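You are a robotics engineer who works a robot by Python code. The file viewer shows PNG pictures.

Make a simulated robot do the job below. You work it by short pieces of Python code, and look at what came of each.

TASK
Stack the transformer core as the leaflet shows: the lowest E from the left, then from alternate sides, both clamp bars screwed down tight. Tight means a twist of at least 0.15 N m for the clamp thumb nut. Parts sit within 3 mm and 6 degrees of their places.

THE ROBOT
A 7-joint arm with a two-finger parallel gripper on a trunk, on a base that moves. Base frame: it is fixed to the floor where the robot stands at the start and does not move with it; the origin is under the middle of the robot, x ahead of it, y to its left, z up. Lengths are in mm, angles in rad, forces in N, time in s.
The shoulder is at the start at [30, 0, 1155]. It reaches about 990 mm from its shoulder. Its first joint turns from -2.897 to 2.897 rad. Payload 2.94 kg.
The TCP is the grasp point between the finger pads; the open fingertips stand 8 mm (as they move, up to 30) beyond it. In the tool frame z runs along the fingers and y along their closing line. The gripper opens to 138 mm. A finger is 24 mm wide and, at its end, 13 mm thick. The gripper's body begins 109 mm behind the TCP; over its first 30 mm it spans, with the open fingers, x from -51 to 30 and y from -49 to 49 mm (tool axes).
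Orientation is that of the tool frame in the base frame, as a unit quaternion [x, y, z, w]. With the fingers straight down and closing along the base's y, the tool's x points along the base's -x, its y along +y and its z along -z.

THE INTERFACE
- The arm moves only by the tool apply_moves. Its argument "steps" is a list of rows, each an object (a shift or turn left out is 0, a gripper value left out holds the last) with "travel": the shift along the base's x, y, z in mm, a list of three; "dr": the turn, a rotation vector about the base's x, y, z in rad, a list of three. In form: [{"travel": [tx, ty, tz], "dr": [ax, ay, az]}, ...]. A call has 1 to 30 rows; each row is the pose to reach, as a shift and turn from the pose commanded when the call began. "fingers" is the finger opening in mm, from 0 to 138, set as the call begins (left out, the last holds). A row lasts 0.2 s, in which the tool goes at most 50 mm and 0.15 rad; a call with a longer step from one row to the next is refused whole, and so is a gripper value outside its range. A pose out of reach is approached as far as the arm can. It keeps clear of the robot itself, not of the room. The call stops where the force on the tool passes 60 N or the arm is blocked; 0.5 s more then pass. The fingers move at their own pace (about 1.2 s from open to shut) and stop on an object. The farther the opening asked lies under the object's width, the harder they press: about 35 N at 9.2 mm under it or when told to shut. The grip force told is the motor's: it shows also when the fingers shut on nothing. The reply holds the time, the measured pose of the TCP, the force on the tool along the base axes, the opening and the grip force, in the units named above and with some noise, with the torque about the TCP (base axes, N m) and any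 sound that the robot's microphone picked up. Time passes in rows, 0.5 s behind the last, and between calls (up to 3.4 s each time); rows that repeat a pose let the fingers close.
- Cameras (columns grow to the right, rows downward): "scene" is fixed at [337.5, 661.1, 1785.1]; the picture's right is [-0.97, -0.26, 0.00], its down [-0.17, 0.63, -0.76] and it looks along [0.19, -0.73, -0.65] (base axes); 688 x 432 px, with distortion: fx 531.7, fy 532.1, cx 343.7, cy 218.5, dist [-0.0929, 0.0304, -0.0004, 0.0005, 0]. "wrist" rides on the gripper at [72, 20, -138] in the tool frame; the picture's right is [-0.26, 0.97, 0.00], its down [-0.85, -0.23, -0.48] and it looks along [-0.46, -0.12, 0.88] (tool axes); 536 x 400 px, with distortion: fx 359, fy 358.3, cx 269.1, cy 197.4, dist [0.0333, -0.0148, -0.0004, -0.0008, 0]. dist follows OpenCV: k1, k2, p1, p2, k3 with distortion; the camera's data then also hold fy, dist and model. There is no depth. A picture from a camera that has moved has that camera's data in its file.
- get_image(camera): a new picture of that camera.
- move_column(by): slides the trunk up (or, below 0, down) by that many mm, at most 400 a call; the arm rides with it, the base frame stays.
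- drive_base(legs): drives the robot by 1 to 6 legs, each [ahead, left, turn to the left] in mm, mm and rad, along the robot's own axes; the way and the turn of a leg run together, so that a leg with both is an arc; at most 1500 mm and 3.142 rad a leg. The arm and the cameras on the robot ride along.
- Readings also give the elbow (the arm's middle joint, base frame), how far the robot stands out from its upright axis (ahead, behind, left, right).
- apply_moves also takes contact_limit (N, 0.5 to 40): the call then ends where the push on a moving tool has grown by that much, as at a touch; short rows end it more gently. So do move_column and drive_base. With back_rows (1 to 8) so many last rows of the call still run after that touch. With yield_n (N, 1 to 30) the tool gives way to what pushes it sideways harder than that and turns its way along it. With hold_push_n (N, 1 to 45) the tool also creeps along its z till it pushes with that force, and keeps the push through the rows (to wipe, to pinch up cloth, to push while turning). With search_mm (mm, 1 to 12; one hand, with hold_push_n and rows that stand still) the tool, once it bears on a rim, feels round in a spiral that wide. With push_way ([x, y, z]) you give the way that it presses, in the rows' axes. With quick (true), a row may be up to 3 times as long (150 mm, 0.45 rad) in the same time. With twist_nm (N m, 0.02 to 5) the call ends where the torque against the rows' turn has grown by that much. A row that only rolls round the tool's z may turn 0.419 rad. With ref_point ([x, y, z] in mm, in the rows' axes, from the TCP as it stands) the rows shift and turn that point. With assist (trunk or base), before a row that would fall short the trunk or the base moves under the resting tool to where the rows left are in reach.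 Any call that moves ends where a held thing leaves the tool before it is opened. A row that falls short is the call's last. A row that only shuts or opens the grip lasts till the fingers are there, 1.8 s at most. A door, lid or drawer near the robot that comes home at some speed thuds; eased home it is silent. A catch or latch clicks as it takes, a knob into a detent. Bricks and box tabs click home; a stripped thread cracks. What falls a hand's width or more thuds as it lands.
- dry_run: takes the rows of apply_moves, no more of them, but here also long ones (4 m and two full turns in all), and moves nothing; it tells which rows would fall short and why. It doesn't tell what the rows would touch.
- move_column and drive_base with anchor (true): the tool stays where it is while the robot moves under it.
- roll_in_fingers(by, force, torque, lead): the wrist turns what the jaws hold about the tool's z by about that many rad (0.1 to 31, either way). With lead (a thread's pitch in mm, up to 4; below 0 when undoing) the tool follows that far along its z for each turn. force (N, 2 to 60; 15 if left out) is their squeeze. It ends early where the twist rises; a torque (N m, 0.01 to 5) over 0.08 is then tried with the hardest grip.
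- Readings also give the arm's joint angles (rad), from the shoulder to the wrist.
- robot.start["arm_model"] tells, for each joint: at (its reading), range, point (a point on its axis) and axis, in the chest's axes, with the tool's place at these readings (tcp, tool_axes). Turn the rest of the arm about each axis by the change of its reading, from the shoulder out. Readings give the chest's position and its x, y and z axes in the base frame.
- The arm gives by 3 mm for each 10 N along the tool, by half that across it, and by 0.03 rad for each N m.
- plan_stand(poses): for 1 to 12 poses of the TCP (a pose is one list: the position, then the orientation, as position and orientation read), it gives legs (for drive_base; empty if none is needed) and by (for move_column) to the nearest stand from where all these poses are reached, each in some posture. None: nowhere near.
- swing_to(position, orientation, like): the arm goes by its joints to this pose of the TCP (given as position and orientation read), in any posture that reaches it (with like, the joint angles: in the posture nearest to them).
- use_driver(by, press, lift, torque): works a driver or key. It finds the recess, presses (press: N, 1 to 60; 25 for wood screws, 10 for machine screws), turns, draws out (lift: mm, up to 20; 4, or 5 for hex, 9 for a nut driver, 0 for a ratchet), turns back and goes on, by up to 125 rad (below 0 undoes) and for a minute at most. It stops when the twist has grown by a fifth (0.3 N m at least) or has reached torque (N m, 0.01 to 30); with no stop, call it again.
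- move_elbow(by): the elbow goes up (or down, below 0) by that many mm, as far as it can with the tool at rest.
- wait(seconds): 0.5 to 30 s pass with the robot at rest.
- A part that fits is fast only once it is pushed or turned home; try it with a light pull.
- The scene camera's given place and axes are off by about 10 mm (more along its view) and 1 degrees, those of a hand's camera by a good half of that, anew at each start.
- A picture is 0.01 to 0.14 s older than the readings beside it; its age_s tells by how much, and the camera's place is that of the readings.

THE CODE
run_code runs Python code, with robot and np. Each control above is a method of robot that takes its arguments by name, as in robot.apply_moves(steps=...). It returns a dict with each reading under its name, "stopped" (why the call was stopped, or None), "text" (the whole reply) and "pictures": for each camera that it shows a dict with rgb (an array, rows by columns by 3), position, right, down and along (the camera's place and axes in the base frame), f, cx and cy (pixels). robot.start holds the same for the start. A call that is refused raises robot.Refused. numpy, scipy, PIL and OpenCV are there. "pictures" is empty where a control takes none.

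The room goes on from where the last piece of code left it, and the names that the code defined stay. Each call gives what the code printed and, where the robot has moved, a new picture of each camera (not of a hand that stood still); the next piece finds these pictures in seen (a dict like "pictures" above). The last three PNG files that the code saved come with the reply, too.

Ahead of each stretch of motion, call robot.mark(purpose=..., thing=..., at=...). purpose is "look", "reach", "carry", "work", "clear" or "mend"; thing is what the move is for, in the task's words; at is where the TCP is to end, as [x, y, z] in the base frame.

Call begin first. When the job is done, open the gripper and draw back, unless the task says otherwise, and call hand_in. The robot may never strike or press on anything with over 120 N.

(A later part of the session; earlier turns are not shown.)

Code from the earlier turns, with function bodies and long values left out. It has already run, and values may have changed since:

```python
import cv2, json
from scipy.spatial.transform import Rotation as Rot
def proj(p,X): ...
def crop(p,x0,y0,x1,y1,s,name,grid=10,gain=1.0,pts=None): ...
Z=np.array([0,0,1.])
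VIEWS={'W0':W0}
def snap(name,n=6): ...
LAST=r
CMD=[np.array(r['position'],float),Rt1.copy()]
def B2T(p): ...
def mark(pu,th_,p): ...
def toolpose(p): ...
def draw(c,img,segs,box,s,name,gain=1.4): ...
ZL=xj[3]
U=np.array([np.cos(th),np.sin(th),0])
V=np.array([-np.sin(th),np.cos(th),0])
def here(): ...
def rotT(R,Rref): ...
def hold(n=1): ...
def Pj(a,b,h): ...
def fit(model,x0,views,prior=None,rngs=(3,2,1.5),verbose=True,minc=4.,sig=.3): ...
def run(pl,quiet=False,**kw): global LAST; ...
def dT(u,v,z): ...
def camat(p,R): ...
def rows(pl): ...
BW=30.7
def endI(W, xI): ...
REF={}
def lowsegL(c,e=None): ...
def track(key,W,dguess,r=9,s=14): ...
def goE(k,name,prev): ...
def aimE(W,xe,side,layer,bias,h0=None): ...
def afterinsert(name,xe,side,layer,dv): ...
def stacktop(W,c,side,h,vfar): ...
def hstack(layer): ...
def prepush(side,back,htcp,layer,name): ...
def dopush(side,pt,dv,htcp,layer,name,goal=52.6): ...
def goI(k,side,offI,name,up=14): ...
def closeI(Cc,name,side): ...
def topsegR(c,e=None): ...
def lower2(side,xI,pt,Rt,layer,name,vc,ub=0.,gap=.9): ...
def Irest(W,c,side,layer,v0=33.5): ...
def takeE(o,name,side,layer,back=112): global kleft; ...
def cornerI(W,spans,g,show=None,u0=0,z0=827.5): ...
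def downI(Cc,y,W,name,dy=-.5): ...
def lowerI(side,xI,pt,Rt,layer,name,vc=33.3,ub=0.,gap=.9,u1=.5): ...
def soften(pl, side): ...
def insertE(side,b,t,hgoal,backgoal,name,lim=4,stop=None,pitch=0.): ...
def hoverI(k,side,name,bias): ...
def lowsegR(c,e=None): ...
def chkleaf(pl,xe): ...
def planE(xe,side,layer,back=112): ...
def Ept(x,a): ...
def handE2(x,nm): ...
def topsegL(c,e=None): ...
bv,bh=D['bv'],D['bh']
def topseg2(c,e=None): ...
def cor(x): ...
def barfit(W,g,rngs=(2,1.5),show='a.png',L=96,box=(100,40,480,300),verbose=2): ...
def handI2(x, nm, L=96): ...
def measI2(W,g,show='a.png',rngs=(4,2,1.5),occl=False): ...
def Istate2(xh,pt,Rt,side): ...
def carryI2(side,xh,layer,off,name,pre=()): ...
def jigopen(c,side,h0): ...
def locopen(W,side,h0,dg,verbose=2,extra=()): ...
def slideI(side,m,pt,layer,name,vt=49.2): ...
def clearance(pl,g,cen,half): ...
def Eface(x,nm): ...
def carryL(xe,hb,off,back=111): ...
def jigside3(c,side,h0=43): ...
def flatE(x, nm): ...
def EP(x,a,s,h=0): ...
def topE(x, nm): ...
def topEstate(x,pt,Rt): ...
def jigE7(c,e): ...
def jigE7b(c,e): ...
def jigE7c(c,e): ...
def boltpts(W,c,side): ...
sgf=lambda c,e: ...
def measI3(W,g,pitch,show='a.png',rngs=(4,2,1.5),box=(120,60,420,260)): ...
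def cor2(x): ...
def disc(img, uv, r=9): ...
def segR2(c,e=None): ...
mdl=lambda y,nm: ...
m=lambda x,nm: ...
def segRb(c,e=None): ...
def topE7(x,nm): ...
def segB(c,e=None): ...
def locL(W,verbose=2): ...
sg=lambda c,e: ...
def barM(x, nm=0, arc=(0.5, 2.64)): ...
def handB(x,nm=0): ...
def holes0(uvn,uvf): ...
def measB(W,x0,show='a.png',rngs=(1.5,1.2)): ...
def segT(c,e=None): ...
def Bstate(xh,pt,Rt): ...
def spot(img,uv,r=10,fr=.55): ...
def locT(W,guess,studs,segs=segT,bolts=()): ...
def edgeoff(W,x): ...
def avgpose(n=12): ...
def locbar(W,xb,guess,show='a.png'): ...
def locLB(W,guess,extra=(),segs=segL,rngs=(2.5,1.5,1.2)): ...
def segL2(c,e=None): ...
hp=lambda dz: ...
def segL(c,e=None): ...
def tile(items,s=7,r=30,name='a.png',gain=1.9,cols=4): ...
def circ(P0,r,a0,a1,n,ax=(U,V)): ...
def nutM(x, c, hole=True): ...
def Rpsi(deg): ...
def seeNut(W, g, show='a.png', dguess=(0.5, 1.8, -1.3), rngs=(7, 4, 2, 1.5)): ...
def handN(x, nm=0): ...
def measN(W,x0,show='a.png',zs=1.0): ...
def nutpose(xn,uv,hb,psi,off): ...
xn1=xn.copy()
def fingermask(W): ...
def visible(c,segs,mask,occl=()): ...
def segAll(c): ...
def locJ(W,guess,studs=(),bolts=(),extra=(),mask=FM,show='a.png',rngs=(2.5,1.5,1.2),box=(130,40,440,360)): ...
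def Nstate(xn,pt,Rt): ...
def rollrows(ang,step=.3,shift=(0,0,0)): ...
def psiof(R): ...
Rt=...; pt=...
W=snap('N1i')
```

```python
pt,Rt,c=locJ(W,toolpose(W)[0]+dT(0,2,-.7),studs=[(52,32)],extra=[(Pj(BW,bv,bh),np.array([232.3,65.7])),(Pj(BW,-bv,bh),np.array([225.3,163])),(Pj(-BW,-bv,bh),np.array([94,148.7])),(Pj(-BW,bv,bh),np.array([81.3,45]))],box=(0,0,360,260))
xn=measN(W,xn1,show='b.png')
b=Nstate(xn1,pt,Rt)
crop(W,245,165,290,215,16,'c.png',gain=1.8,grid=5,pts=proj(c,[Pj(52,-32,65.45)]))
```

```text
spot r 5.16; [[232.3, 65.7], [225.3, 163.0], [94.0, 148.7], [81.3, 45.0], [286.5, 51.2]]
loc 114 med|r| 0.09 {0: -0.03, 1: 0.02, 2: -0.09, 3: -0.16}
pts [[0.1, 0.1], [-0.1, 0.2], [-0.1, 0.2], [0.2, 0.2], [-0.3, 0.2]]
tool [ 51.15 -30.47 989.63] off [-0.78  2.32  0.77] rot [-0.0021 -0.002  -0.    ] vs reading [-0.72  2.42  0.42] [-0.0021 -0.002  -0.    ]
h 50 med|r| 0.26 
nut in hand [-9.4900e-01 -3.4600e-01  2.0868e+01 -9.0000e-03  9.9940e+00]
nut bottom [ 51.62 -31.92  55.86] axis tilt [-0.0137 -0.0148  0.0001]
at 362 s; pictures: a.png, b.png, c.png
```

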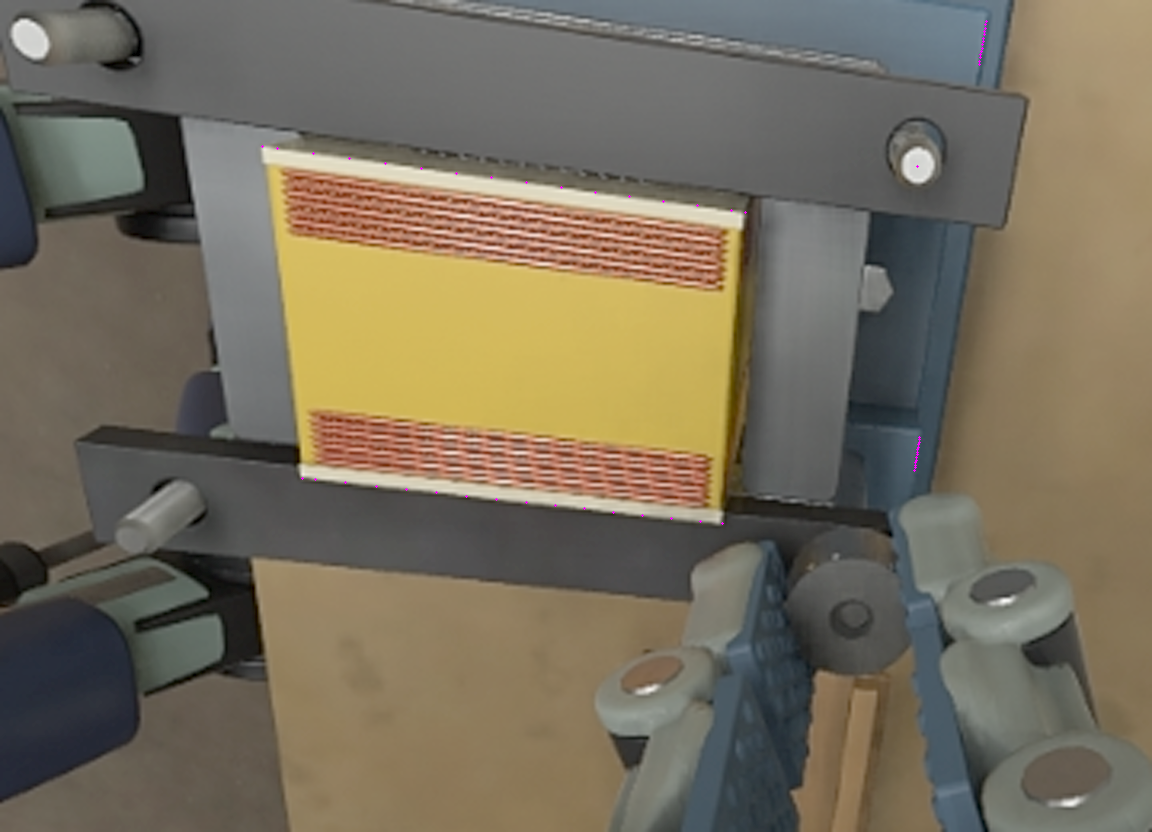

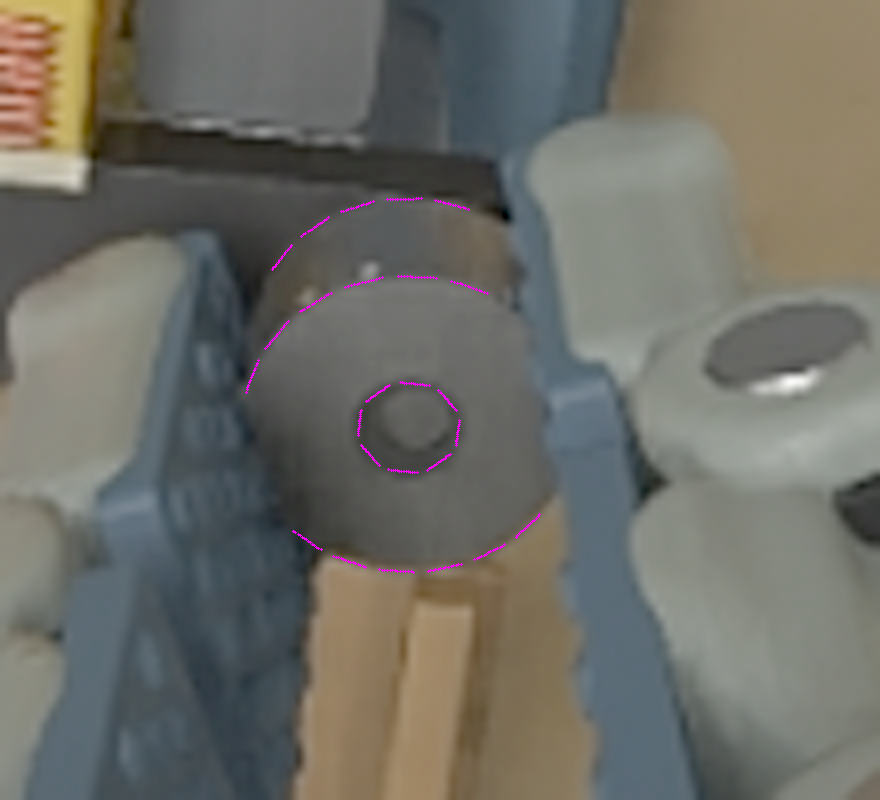

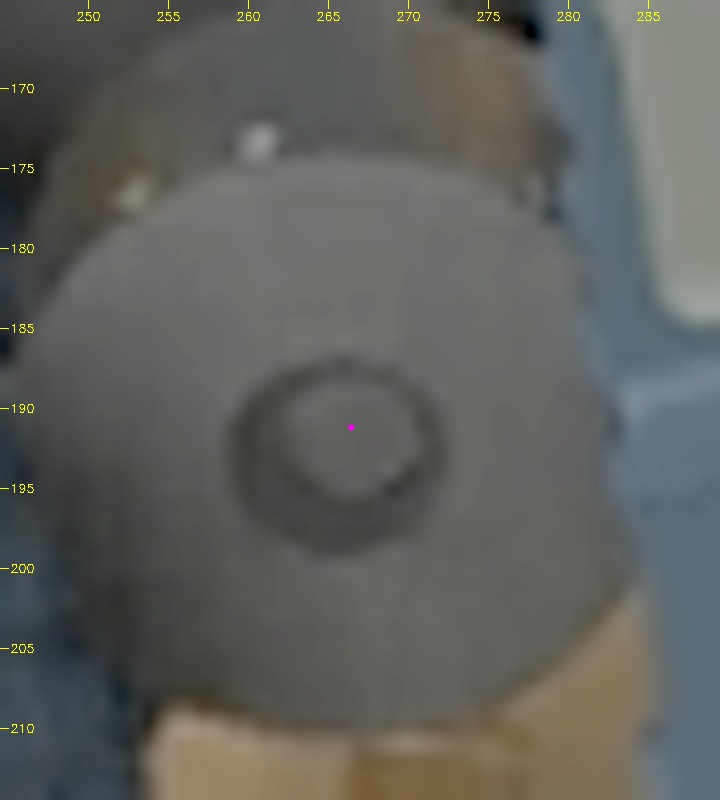

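```python
def fingclear(uv,psi,o):
    a=np.radians(psi);ex=np.array([np.cos(a),np.sin(a)]);ey=np.array([np.sin(a),-np.cos(a)])
    g=np.array([uv+x*ex+s*(o/2+t)*ey for s in(-1,1) for x in np.linspace(-12.5,12.5,26) for t in np.linspace(0,13,14)])
    d=np.abs(g)-[BW,bv];return np.where((d<0).all(1),d.max(1),np.linalg.norm(np.maximum(d,0),axis=1)).min()
print({p:(round(fingclear(np.array([52,-32]),p,19),1),round(fingclear(np.array([52,-32]),p,28),1)) for p in range(80,231,10)})
def upright(pt,Rt,xn,dz,shift=(0,0),n=1):
    # rows that set the tool upright about the nut's middle
    Rw=Rpsi(psiof(Rt));dR=Rot.from_matrix(Rw@Rt.T).as_rotvec();a=Rt@np.array([xn[0],xn[1],xn[2]+6]);out=[]
    for i,z in enumerate(dz):
        s=min(1,(i+1)/n);Q=Rot.from_rotvec(dR*s).as_matrix();out.append((CMD[0]+a-Q@a+dT(shift[0]*s,shift[1]*s,z),Q@CMD[1]))
    return out
pl=upright(pt,Rt,xn1,[-.5,-1.5,-3,-4.5,-6,-7.5,-8.5],shift=(.35,-.2),n=2)
r=run(pl,contact_limit=4)
W=snap('N1j')
def locN1(W,g):
    c=camat(g,toolpose(W)[1]);return locJ(W,g,studs=[(52,32)],box=(0,0,360,260),rngs=(4,2.5,1.5,1.2))
pt,Rt,c=locN1(W,pt+(toolpose(W)[0]-toolpose(VIEWS['N1i'])[0]))
xn=measN(W,xn1,show='b.png')
b=Nstate(xn1,pt,Rt)
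```

```text
{80: (np.float64(0.1), np.float64(-3.7)), 90: (np.float64(-1.2), np.float64(-3.2)), 100: (np.float64(0.4), np.float64(0.5)), 110: (np.float64(3.6), np.float64(3.6)), 120: (np.float64(6.2), np.float64(6.2)), 130: (np.float64(8.3), np.float64(9.1)), 140: (np.float64(10.2), np.float64(12.3)), 150: (np.float64(12.7), np.float64(15.6)), 160: (np.float64(12.8), np.float64(14.3)), 170: (np.float64(10.6), np.float64(11.4)), 180: (np.float64(8.8), np.float64(8.8)), 190: (np.float64(5.1), np.float64(4.3)), 200: (np.float64(1.9), np.float64(0.3)), 210: (np.float64(-0.8), np.float64(-3.0)), 220: (np.float64(-1.2), np.float64(-4.1)), 230: (np.float64(-0.1), np.float64(-3.1))}
t 363.8 stop stopped in row 5: the force on the tool changed by as much as was asked; the commanded pose now lies on the row's line, as far along as the tool got cmd [ 50.7 -33.6 987.2] read-cmd [0.4 0.9 0.9] F [ 0.8 -0.4  0.6] tq [-0.01, 0.02, 0.0] open 18.7 34.3 q [-0.82, 0.48, -0.58, 1.87, 0.34, 0.88, 1.25]
["stopped in row 5: the force on the tool changed by as much as was asked; the commanded pose now lies on the row's line, as far along as the tool got"]
spot r 4.91; [[286.3, 50.6]]
loc 110 med|r| 0.09 {0: 0.02, 1: 0.15, 2: -0.05, 3: -0.38}
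pts [[-0.2, 0.4]]
tool [ 51.52 -31.02 988.52] off [0.79 2.63 1.36] rot [ 0.001  -0.004  -0.0033] vs reading [0.85 2.74 1.01] [ 0.001  -0.004  -0.0033]
h 50 med|r| 0.2 
nut in hand [-1.0280e+00 -3.4200e-01  2.1154e+01 -1.0000e-02  9.9850e+00]
nut bottom [ 51.61 -31.9   54.72] axis tilt [ 0.0035 -0.0031 -0.    ]
at 364 s; pictures: scene, wrist, a.png, b.png
```

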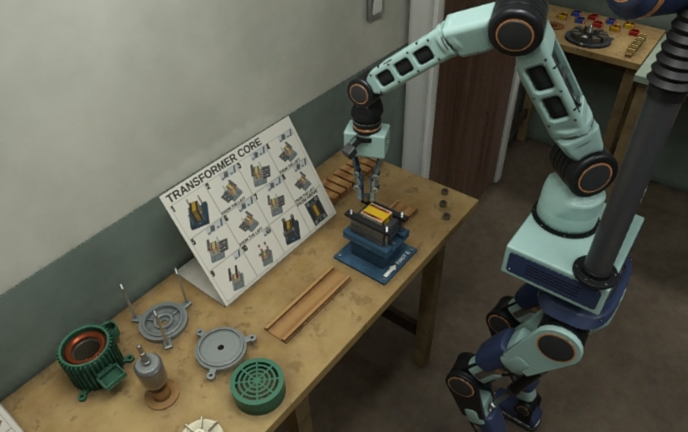

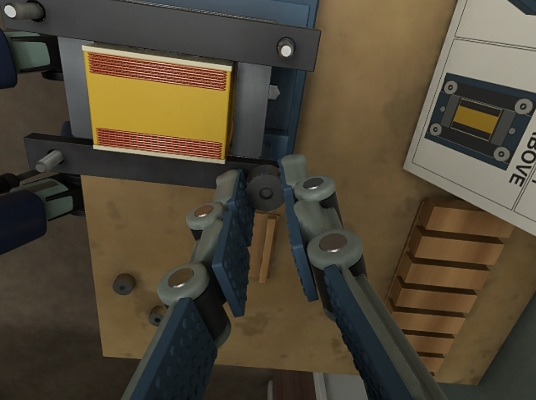

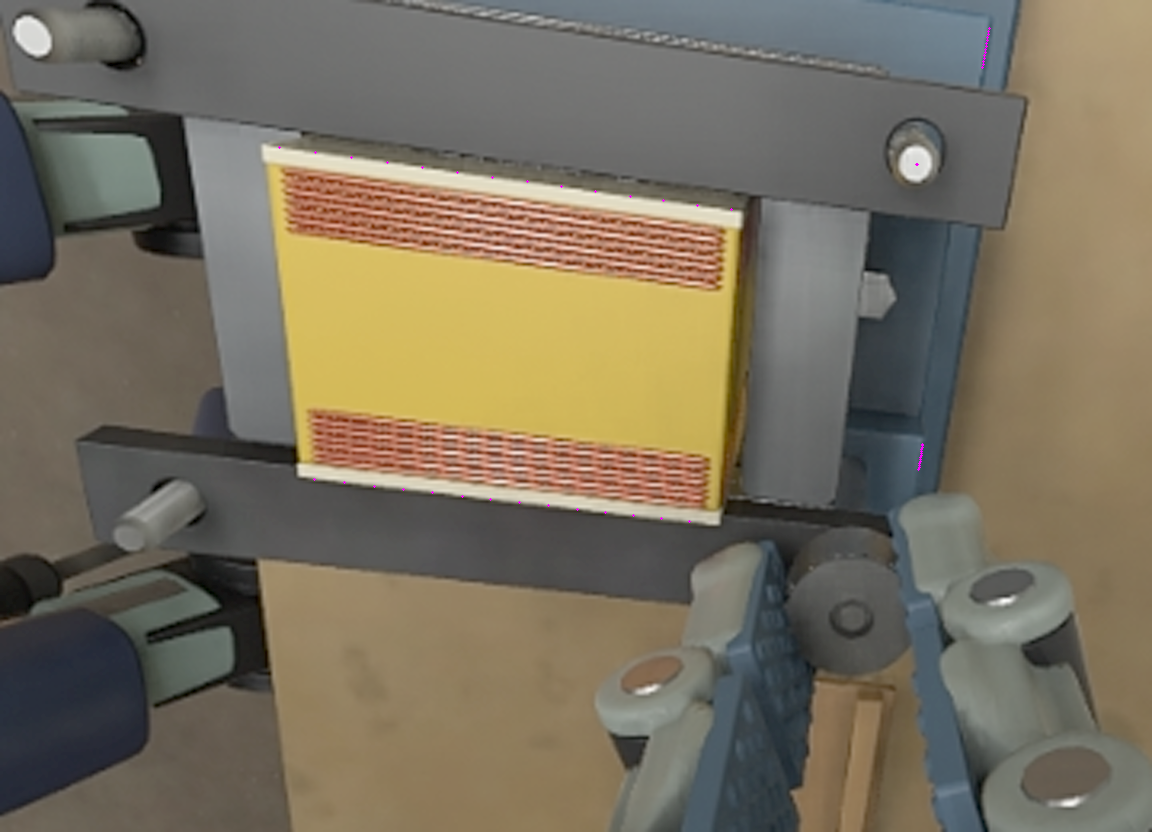

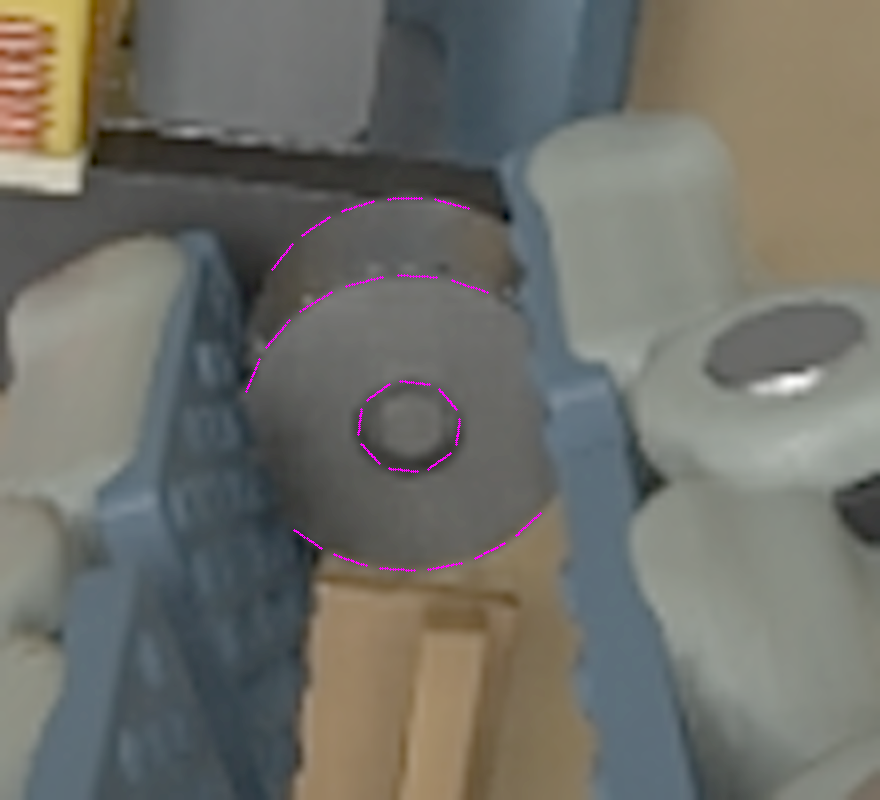

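```python
def rollz(ang,step=.36,shift=(0,0,0),ease=True):
    # clockwise (seen from above) for ang>0, about the vertical
    n=int(np.ceil(abs(ang)/step));return [(CMD[0]+dT(*shift)*(i+1)/n,Rot.from_rotvec(-Z*ang*(i+1)/n).as_matrix()@CMD[1]) for i in range(n)]
pt0=pt.copy()
r=run(hold(1)+rollz(-np.radians(195-psiof(Rt)),shift=(.3,0,3.8)),fingers=28)
W=snap('N1k')
def locN1b(W,g): return locJ(W,g,studs=[(-52,32)] if 0<proj(camat(g,toolpose(W)[1]),Pj(-52,32,65))[0][1] else [],extra=[],box=(180,0,536,260),rngs=(5,3,1.5,1.2))
pt,Rt,c=locN1b(W,toolpose(W)[0]+dT(0,1.8,0))
def nutH(W,c,uv,h0,show='b.png'):
    # height of a nut's top on its stud
    m=lambda x,nm:circ(Pj(x[0],x[1],x[2]),10,0,2*np.pi,18)
    x=fit(m,[uv[0],uv[1],h0],[('n',c,W['f32'])],rngs=(3,2,1.2),verbose=1,minc=2,prior=lambda x:np.r_[(x[:2]-uv)/.15]);print('nut top',x.round(2))
    if show:
        q=proj(c,Pj(*x))[0].astype(int);draw(c,W['rgb'],m(x,0)+circ(Pj(uv[0],uv[1],65.45),2.1,0,2*np.pi,8),(q[0]-55,q[1]-50,q[0]+55,q[1]+50),8,show,gain=1.8)
    return x
nutH(W,c,np.array([52,-32]),66.3);print(psiof(Rt),'tips h',B2T(pt)[2]-ZL-31.4)
```

```text
t 365.5 stop None cmd [ 51.  -33.6 991. ] read-cmd [1.7 0.8 1.7] F [-0.1  1.2  0.5] tq [0.01, 0.02, 0.0] open 27.5 0.1 q [-0.56, 0.43, -0.24, 1.86, 0.12, 0.87, -0.01]
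[]
loc 160 med|r| 0.09 {0: 0.05, 1: -0.04, 2: -0.01}
tool [ 53.86 -31.77 991.09] off [2.83 1.88 0.13] rot [ 0.0025 -0.0027 -0.0007] vs reading [ 0.06  0.55 -1.09] [ 0.0073 -0.0004 -0.0056]
n 33 med|r| 0.27 
nut top [ 52.03 -32.05  69.49]
195.1495654958636 tips h 58.75976553333292
at 366 s; pictures: scene, wrist, a.png, b.png
```

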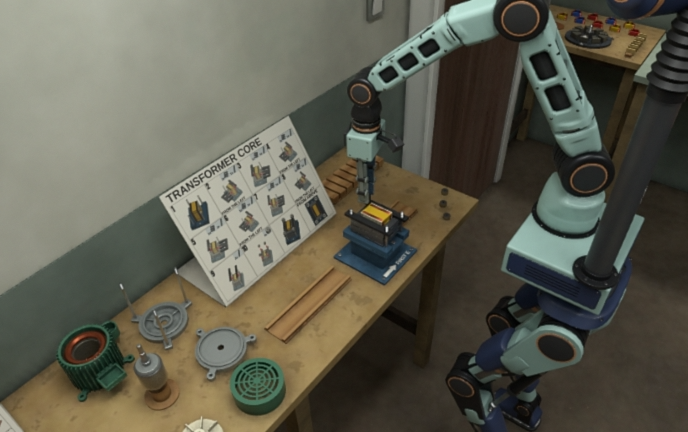

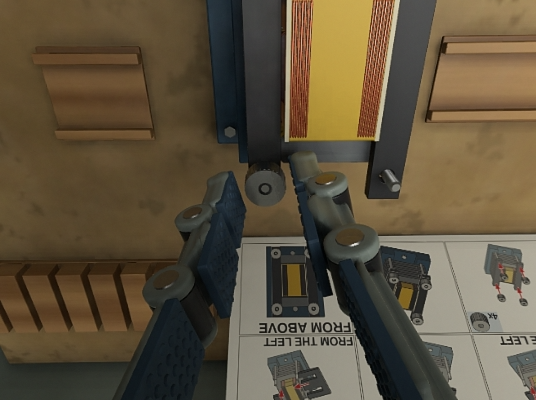

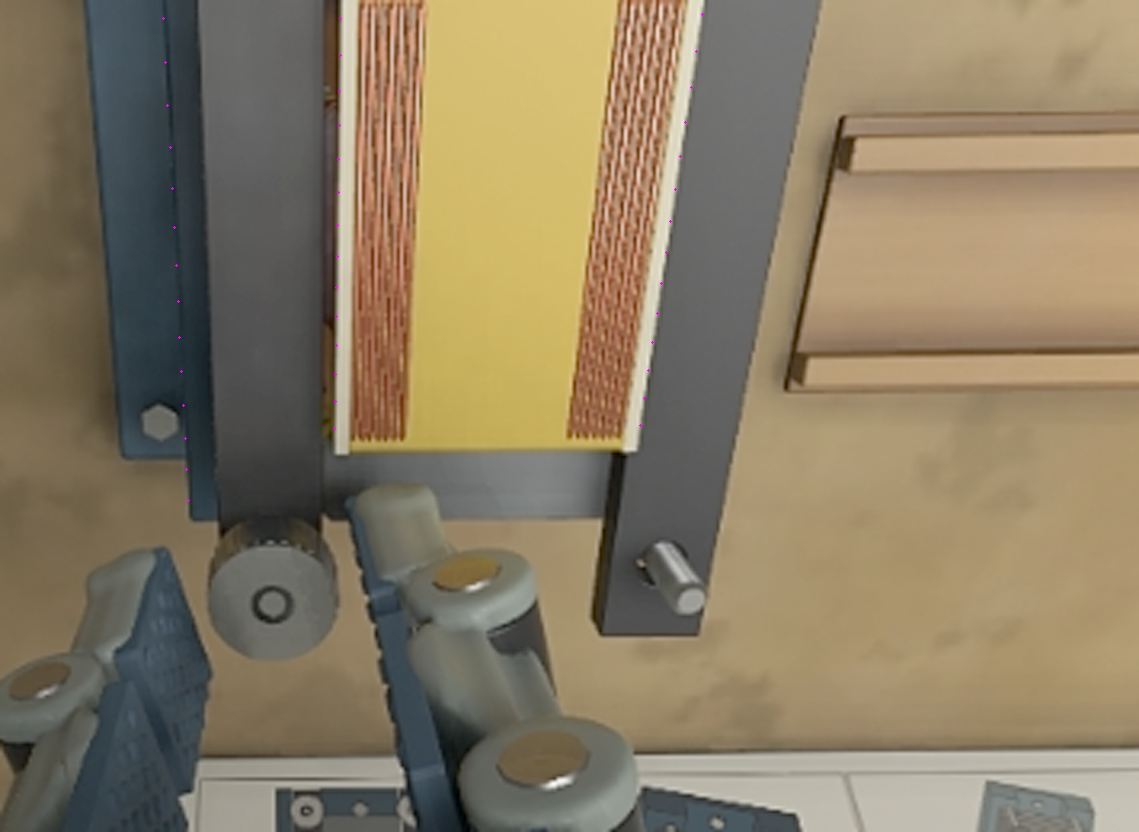

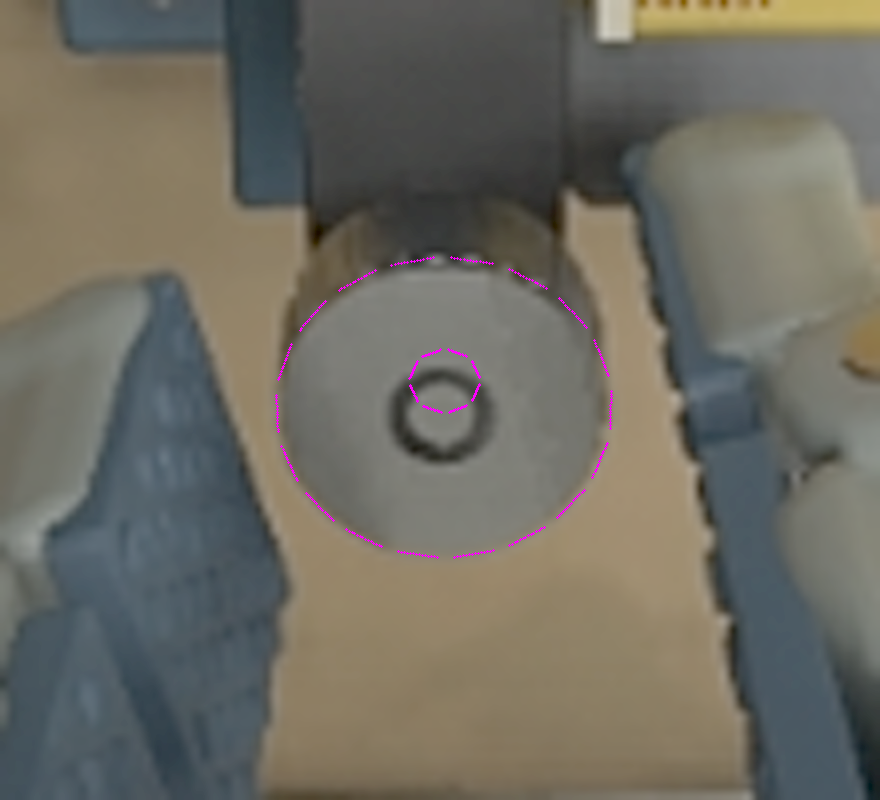

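```python
def cpt(W,uv,r=5):
    p=np.array([[uv]],np.float32);g=W['f32'].mean(2).astype(np.float32)
    return cv2.cornerSubPix(g,p,(2,2),(-1,-1),(3,30,.01))[0,0]
ex=[(Pj(52,-32,65.45),np.array([264.9,188.3])),(Pj(52,32,65.45),np.array([395.3,186.7])),(Pj(BW,-bv,bh),np.array([284.5,141.3])),(Pj(BW,bv,bh),np.array([378.8,140.5])),(Pj(68,-63,-73.7),np.array([229.7,131.8]))]
pt,Rt,c=locJ(W,toolpose(W)[0]+dT(0,1.8,0),extra=ex,box=(180,0,536,260))
x=nutH(W,c,np.array([52,-32]),66);print('tips h',B2T(pt)[2]-ZL-31.4,'stud in tool',(Rt.T@(Pj(52,-32,60)-pt)).round(2),rotT(Rt,Rpsi(psiof(Rt))))
```

```text
[[264.9, 188.3], [395.3, 186.7], [284.5, 141.3], [378.8, 140.5], [229.7, 131.8]]
loc 165 med|r| 0.12 {0: 0.05, 1: -0.63, 2: -0.02}
pts [[0.2, -0.4], [0.3, 0.0], [-0.5, 0.2], [-0.3, 0.1], [-0.6, 0.0]]
tool [ 51.69 -31.57 991.4 ] off [0.66 2.08 0.44] rot [-0.004  -0.0012 -0.0005] vs reading [-2.11  0.75 -0.78] [ 0.0008  0.0011 -0.0054]
n 35 med|r| 0.08 
nut top [ 52.   -32.09  66.04]
tips h 59.06851453046679 stud in tool [-0.26 -0.37 30.47] [-0.0045  0.0014  0.    ]
at 366 s; pictures: a.png, b.png
```

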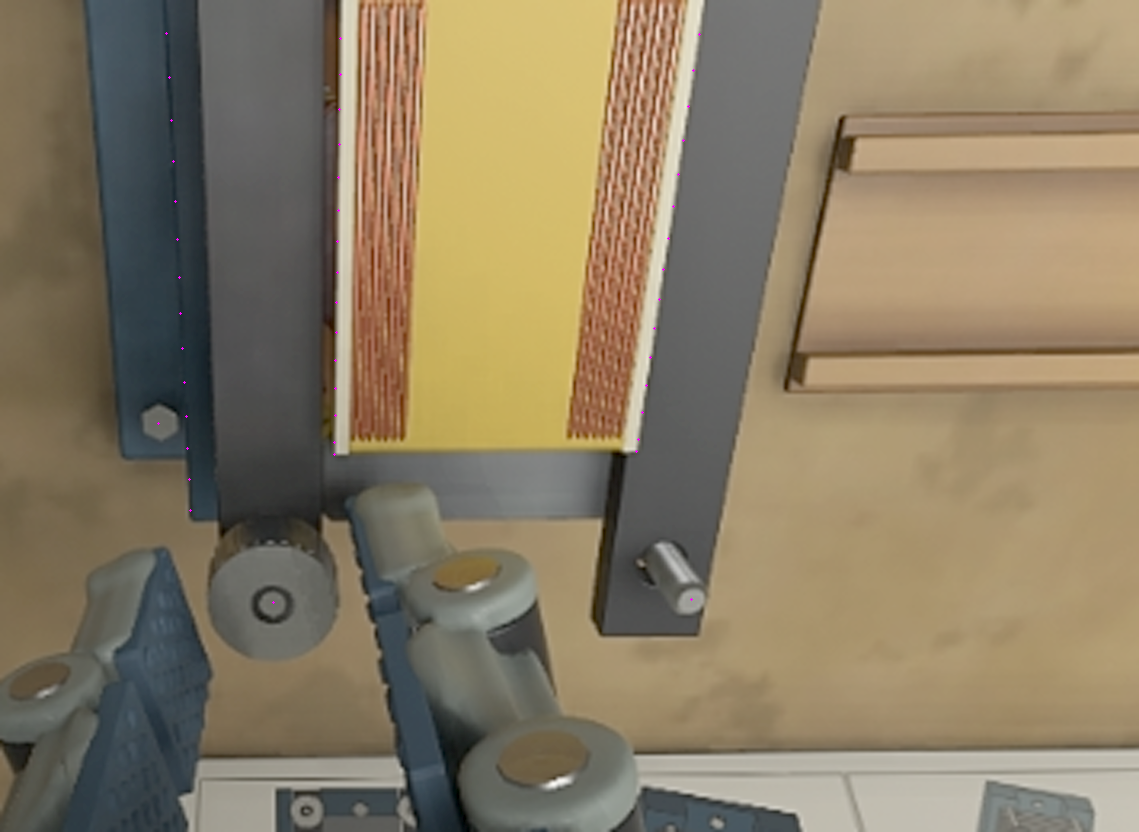

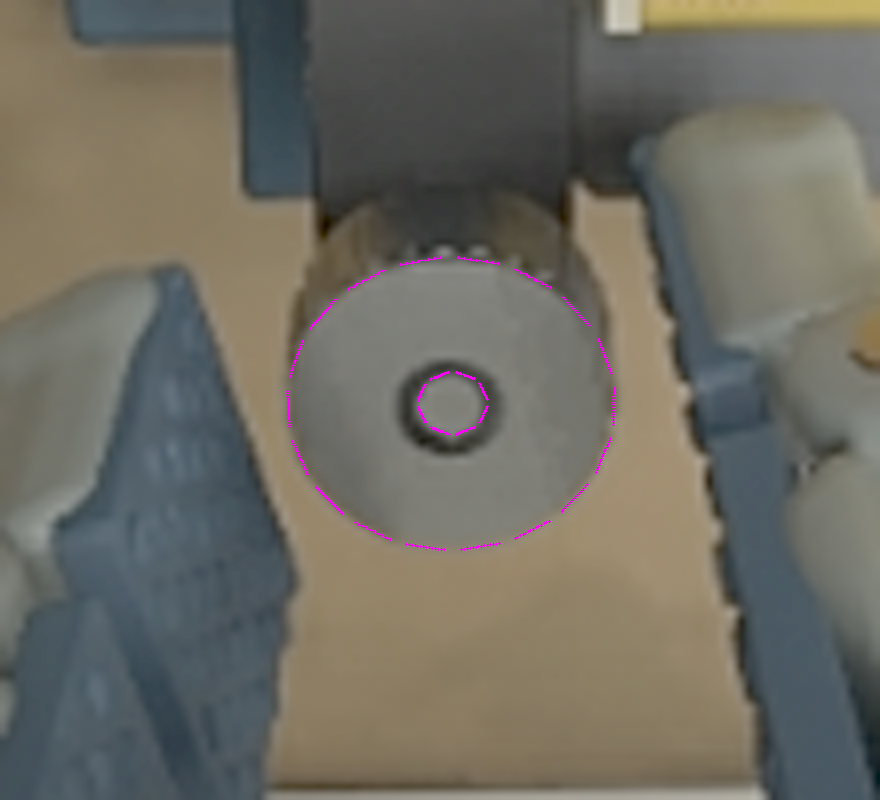

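```python
def roll(**kw):
    global LAST
    p0,R0=here();t0=LAST['clock']
    r=robot.roll_in_fingers(**kw);LAST=r
    print(r['text']);p1,R1=here();print('psi',round(psiof(R0),1),'->',round(psiof(R1),1),'dt',round(r['clock']-t0,1),'moved',(B2T(p1)-B2T(p0)).round(1));return r
r=roll(by=2.3,force=15,lead=1.0,torque=.08)
W=snap('N1l')
```

```text
clock: 372.4
position: [582.5, -340.1, 992.4]
orientation: [0.938, 0.348, -0.005, 0.0]
wrist_force: [-0.1, 0.3, -0.3]
mean force: [0.06, -0.23, 0.19]
torque: [-0.02, 0.02, -0.01]
opening: 28.7
gripper_force: 0.1
joint angles: [-0.836, 0.487, -0.602, 1.861, 0.339, 0.906, 2.119]
elbow: [303.0, -260.0, 1456.6]
trunk travel left (down, up): [-372.0, 81.0]
robot x, y, heading: [87.8, -310.4, -0.385]
stands out: [539.0, 283.0, 283.0, 283.0]
chest position: [91.3, -314.4, 1152.4]
chest axes: [[0.9262, -0.377, 0.0], [0.377, 0.9262, 0.0], [0.0, 0.0, 1.0]]
fingers rolled: 2.304
strokes: 2
psi 195.5 -> 63.3 dt 6.9 moved [-2.5 -1.  -0.3]
at 372 s; pictures: scene, wrist
```

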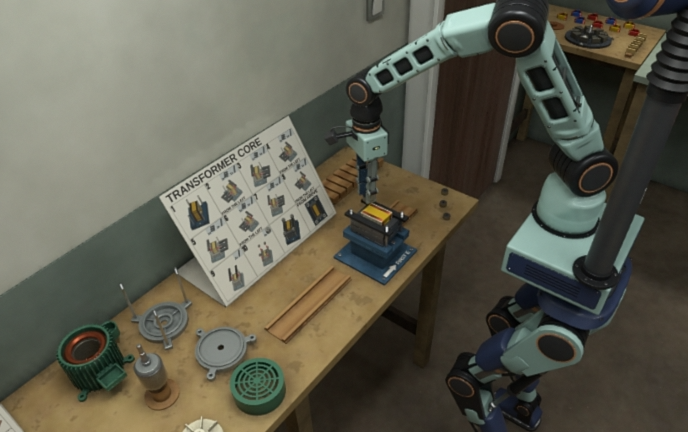

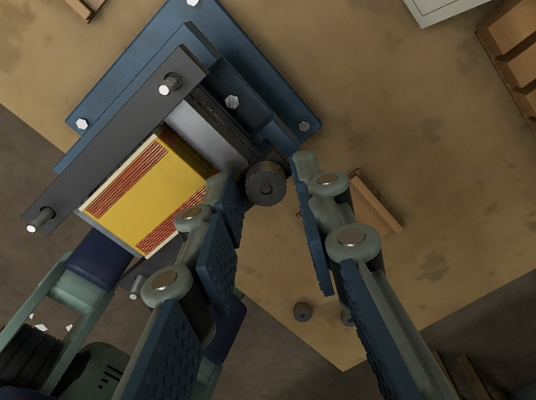

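```python
CMD[1]=Rot.from_rotvec(-Z*2.304).as_matrix()@CMD[1];CMD[0]=CMD[0]-Z*.37
print(rotT(toolpose(W)[1],CMD[1]))
pt,Rt,c=locJ(W,toolpose(W)[0]+dT(1,2,-.5),studs=[(-52,32),(52,32)],bolts=[(-68,63),(68,-63)],box=(0,0,360,300))
x=nutH(W,c,np.array([52,-32]),65.6);print('tips h',B2T(pt)[2]-ZL-31.4,'stud in tool',(Rt.T@(Pj(52,-32,60)-pt)).round(2),rotT(Rt,Rpsi(psiof(Rt))))
tile([('N1j',(266,192)),('N1k',(265,188)),('N1l',(266,185))],s=9,r=24,name='c.png',cols=3)
```

```text
[-0.0094  0.0063  0.0028]
spot r 3.66; spot r 4.82; spot r 5.26; spot r 5.23; [[30.6, 228.4], [163.4, 89.6], [81.3, 123.7], [303.9, 125.9]]
loc 154 med|r| 0.12 {0: 0.03, 1: 0.08, 2: 0.06, 3: -0.16, 4: -0.15}
pts [[0.4, -0.1], [0.0, 0.4], [0.5, 0.5], [-0.3, 0.6]]
tool [ 52.97 -31.57 991.61] off [1.94 2.08 1.02] rot [-0.0043  0.0072  0.0019] vs reading [ 1.63  1.77 -0.25] [ 0.0051  0.0009 -0.001 ]
n 36 med|r| 0.18 
nut top [ 52.11 -32.08  65.4 ]
tips h 59.27960498958769 stud in tool [-0.68 -0.54 30.69] [-0.002   0.0059 -0.    ]
at 372 s; pictures: a.png, b.png, c.png
```

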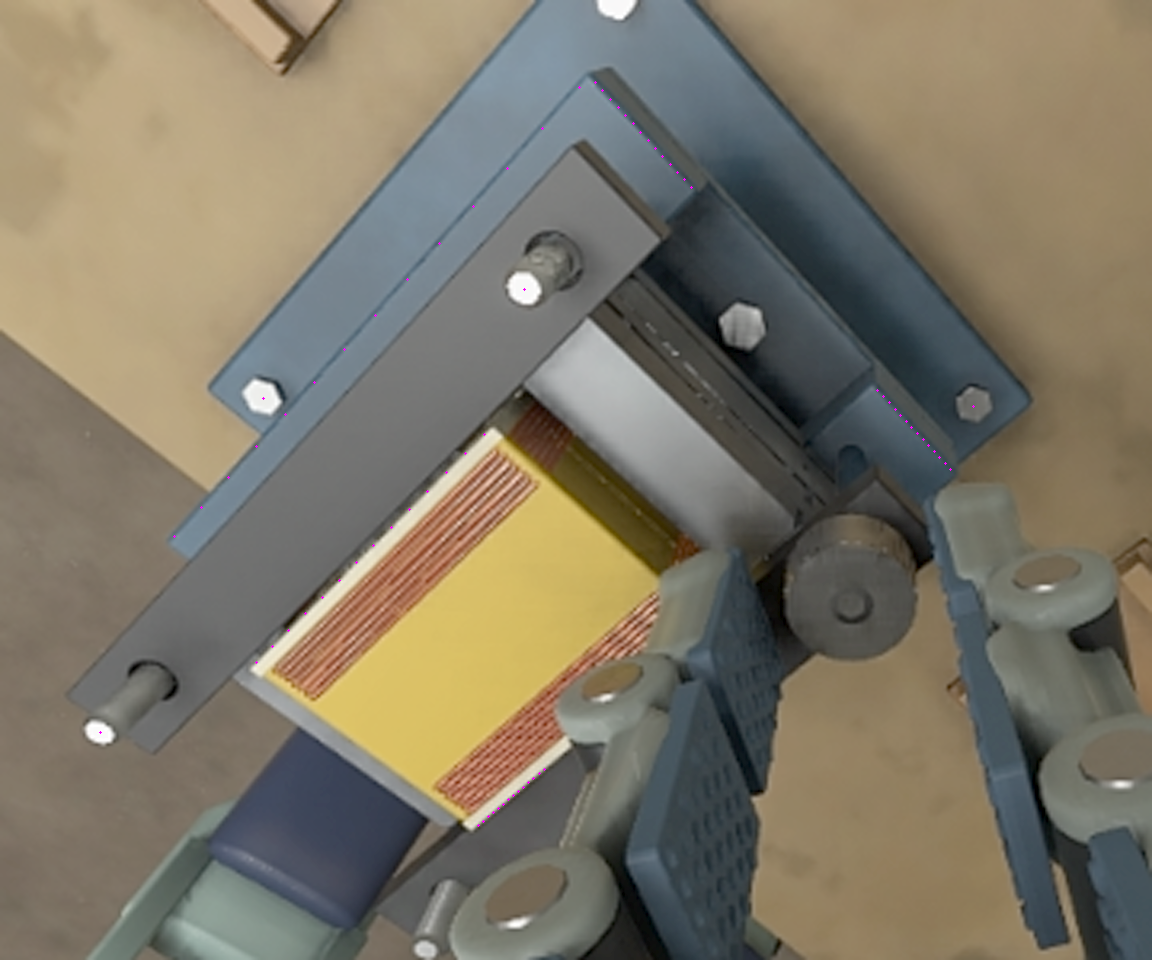

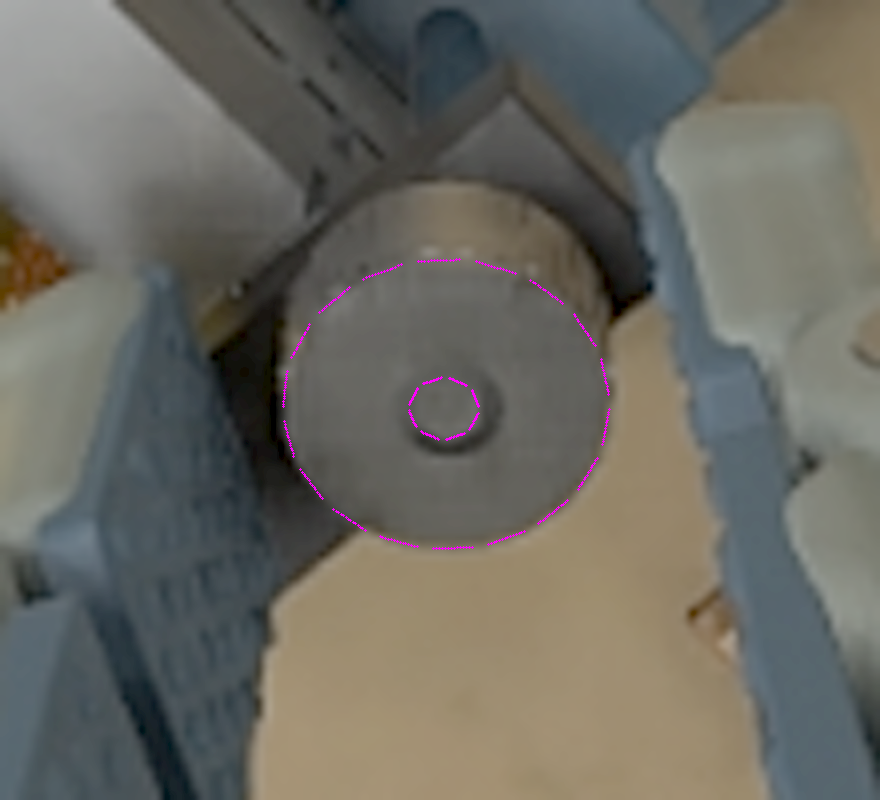

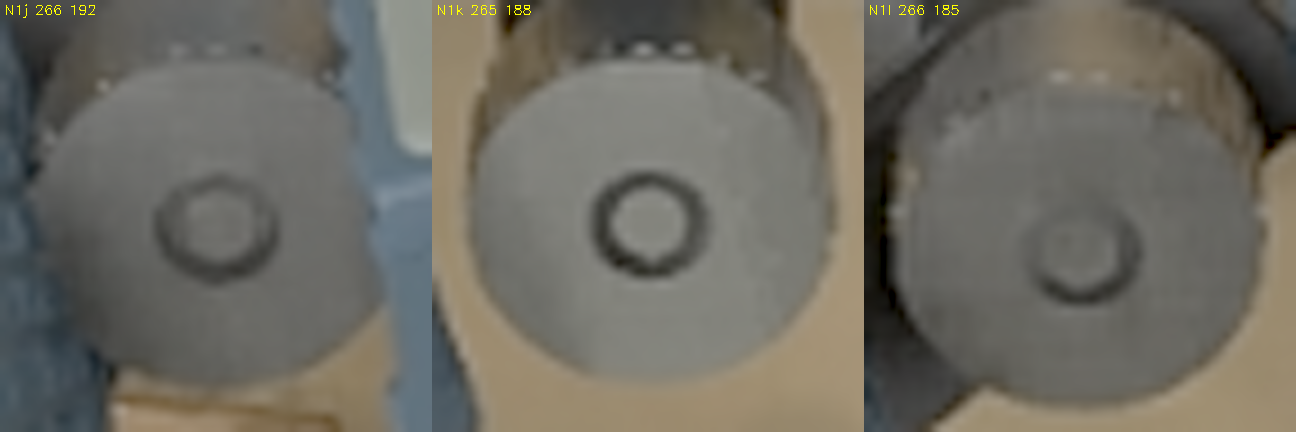

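```python
def Fuv(r): F=np.array(r['wrist_force']);return np.array([F@U,F@V,F@Z])
def setpsi(psi,dz=0,step=.39,late=0):
    ang=np.radians((psiof(CMD[1])-psi+180)%360-180) if abs(psiof(CMD[1])-psi)>180 else np.radians(psiof(CMD[1])-psi)
    n=max(1,int(np.ceil(abs(ang)/step)));return [(CMD[0]+Z*dz*max(0,i+1-late)/(n-late),Rot.from_rotvec(-Z*ang*(i+1)/n).as_matrix()@CMD[1]) for i in range(n)]
def runq(pl,**kw):
    # like run, but keeps the commanded pose on the row's line after a twist stop
    global LAST
    r=robot.apply_moves(steps=rows(pl),**kw);LAST=r
    if r['stopped']:
        Rm=Rot.from_quat(r['orientation']).as_matrix();a=np.radians((psiof(Rm)-psiof(CMD[1])+180)%360-180);CMD[1]=Rot.from_rotvec(Z*a).as_matrix()@CMD[1]
    else: CMD[0],CMD[1]=np.array(pl[-1][0]),np.array(pl[-1][1])
    return r
def strokes(n,hi,lo,grip=16.5,lead=1.0,tw=.09):
    tot=0
    for i in range(n):
        r=runq(hold(1)+setpsi(lo,dz=-lead*(hi-lo)/360),fingers=grip,twist_nm=tw)
        tot+=hi-psiof(CMD[1]);print(i,'t',r['clock'],'F',Fuv(r).round(1),'tq',r['torque'],'open',r['opening'],r['gripper_force'],'psi',round(psiof(CMD[1])),'z',round(r['position'][2],1),r['stopped'] or '',[l for l in r['text'].split('\n') if 'sound' in l or 'heard' in l] or '')
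        if r['stopped'] or np.linalg.norm(Fuv(r))>12: return r,tot
        r=runq(hold(1)+setpsi(hi),fingers=27)
        if r['stopped'] or np.linalg.norm(Fuv(r))>4: print('back',r['text']);return r,tot
    return r,tot
r=run(setpsi(193,dz=-3,late=3))
r,tot=strokes(4,193,107)
W=snap('N1m')
def locAuto(W,g,uv,show='a.png',box=(150,0,536,260)):
    # at psi about 193 on the far right stud
    c=camat(g,toolpose(W)[1]);ex=[]
    for key,Xs in REFN.items():
        pass
    return None
crop(W,200,90,430,230,5,'a.png',gain=1.5)
```

```text
t 373.9 stop None cmd [ 51.  -33.6 987.6] read-cmd [-0.5 -0.5  0.7] F [-0. -1.  0.] tq [-0.01, 0.0, -0.02] open 28.7 0.1 q [-0.43, 0.42, -0.09, 1.88, 0.05, 0.83, 0.1]
0 t 376.0 F [0.4 0.3 0.2] tq [0.0, 0.0, -0.03] open 18.8 5.4 psi 107 z 988.5  
1 t 379.9 F [-0.5  0.7  3.1] tq [0.0, 0.03, -0.02] open 18.7 6.3 psi 107 z 989.5  
2 t 383.3 F [-1.   1.8 -0.2] tq [-0.01, -0.01, 0.0] open 18.9 7.0 psi 107 z 987.6  
3 t 386.7 F [-1.8  2.5  0.2] tq [0.07, 0.01, 0.02] open 18.8 7.1 psi 107 z 988.1
at 388 s; pictures: scene, wrist, a.png
```

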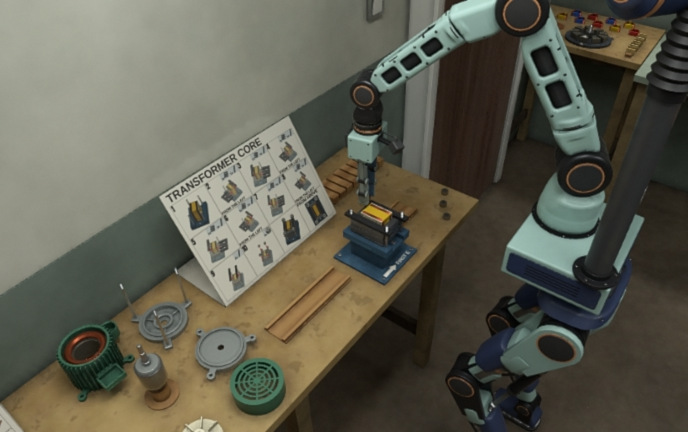

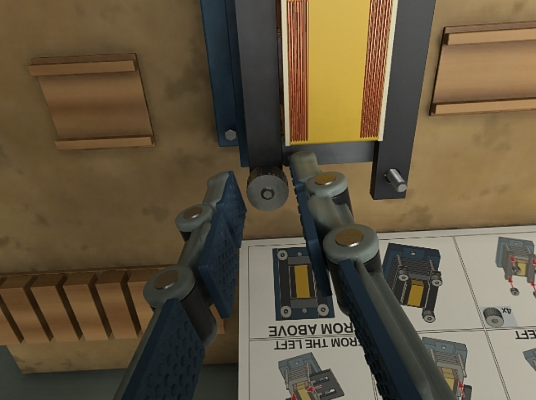

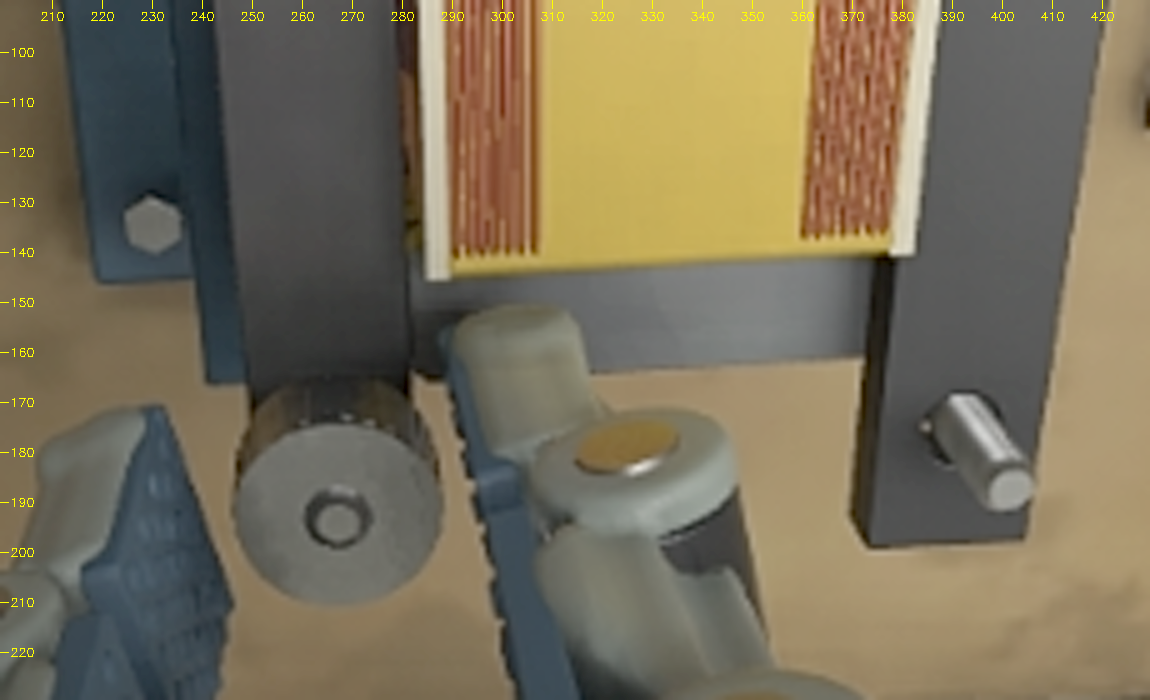

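```python
ex=[(Pj(52,-32,65.45),np.array([266.8,193.8])),(Pj(52,32,65.45),np.array([401.1,187])),(Pj(BW,-bv,bh),np.array([284.7,145.5])),(Pj(BW,bv,bh),np.array([382.4,140.5])),(Pj(68,-63,-73.7),np.array([230.2,134.4]))]
pt,Rt,c=locJ(W,toolpose(W)[0]+dT(0,1.8,0),extra=ex,box=(180,0,536,260),show=None)
x=nutH(W,c,np.array([52,-32]),64.3);print('tips h',B2T(pt)[2]-ZL-31.4,'stud in tool',(Rt.T@(Pj(52,-32,60)-pt)).round(2),rotT(Rt,Rpsi(psiof(Rt))))
REF['nFR']=(W,c,[e[0] for e in ex[1:]])
```

```text
[[266.8, 193.8], [401.1, 187.0], [284.7, 145.5], [382.4, 140.5], [230.2, 134.4]]
loc 165 med|r| 0.2 {0: 0.12, 1: -0.54, 2: -0.05}
pts [[0.3, -0.2], [0.2, 0.2], [-0.1, -0.0], [-0.5, 0.0], [-0.5, 0.1]]
tool [ 50.93 -32.61 986.4 ] off [-0.1   1.04 -0.23] rot [ 0.0011 -0.0093 -0.0039] vs reading [-0.82  0.73  1.29] [-0.0004  0.0014 -0.0105]
n 36 med|r| 0.09 
nut top [ 52.02 -31.97  64.77]
tips h 54.069166898485356 stud in tool [-1.    0.38 25.48] [ 0.0006 -0.0067 -0.    ]
at 388 s; pictures: b.png
```

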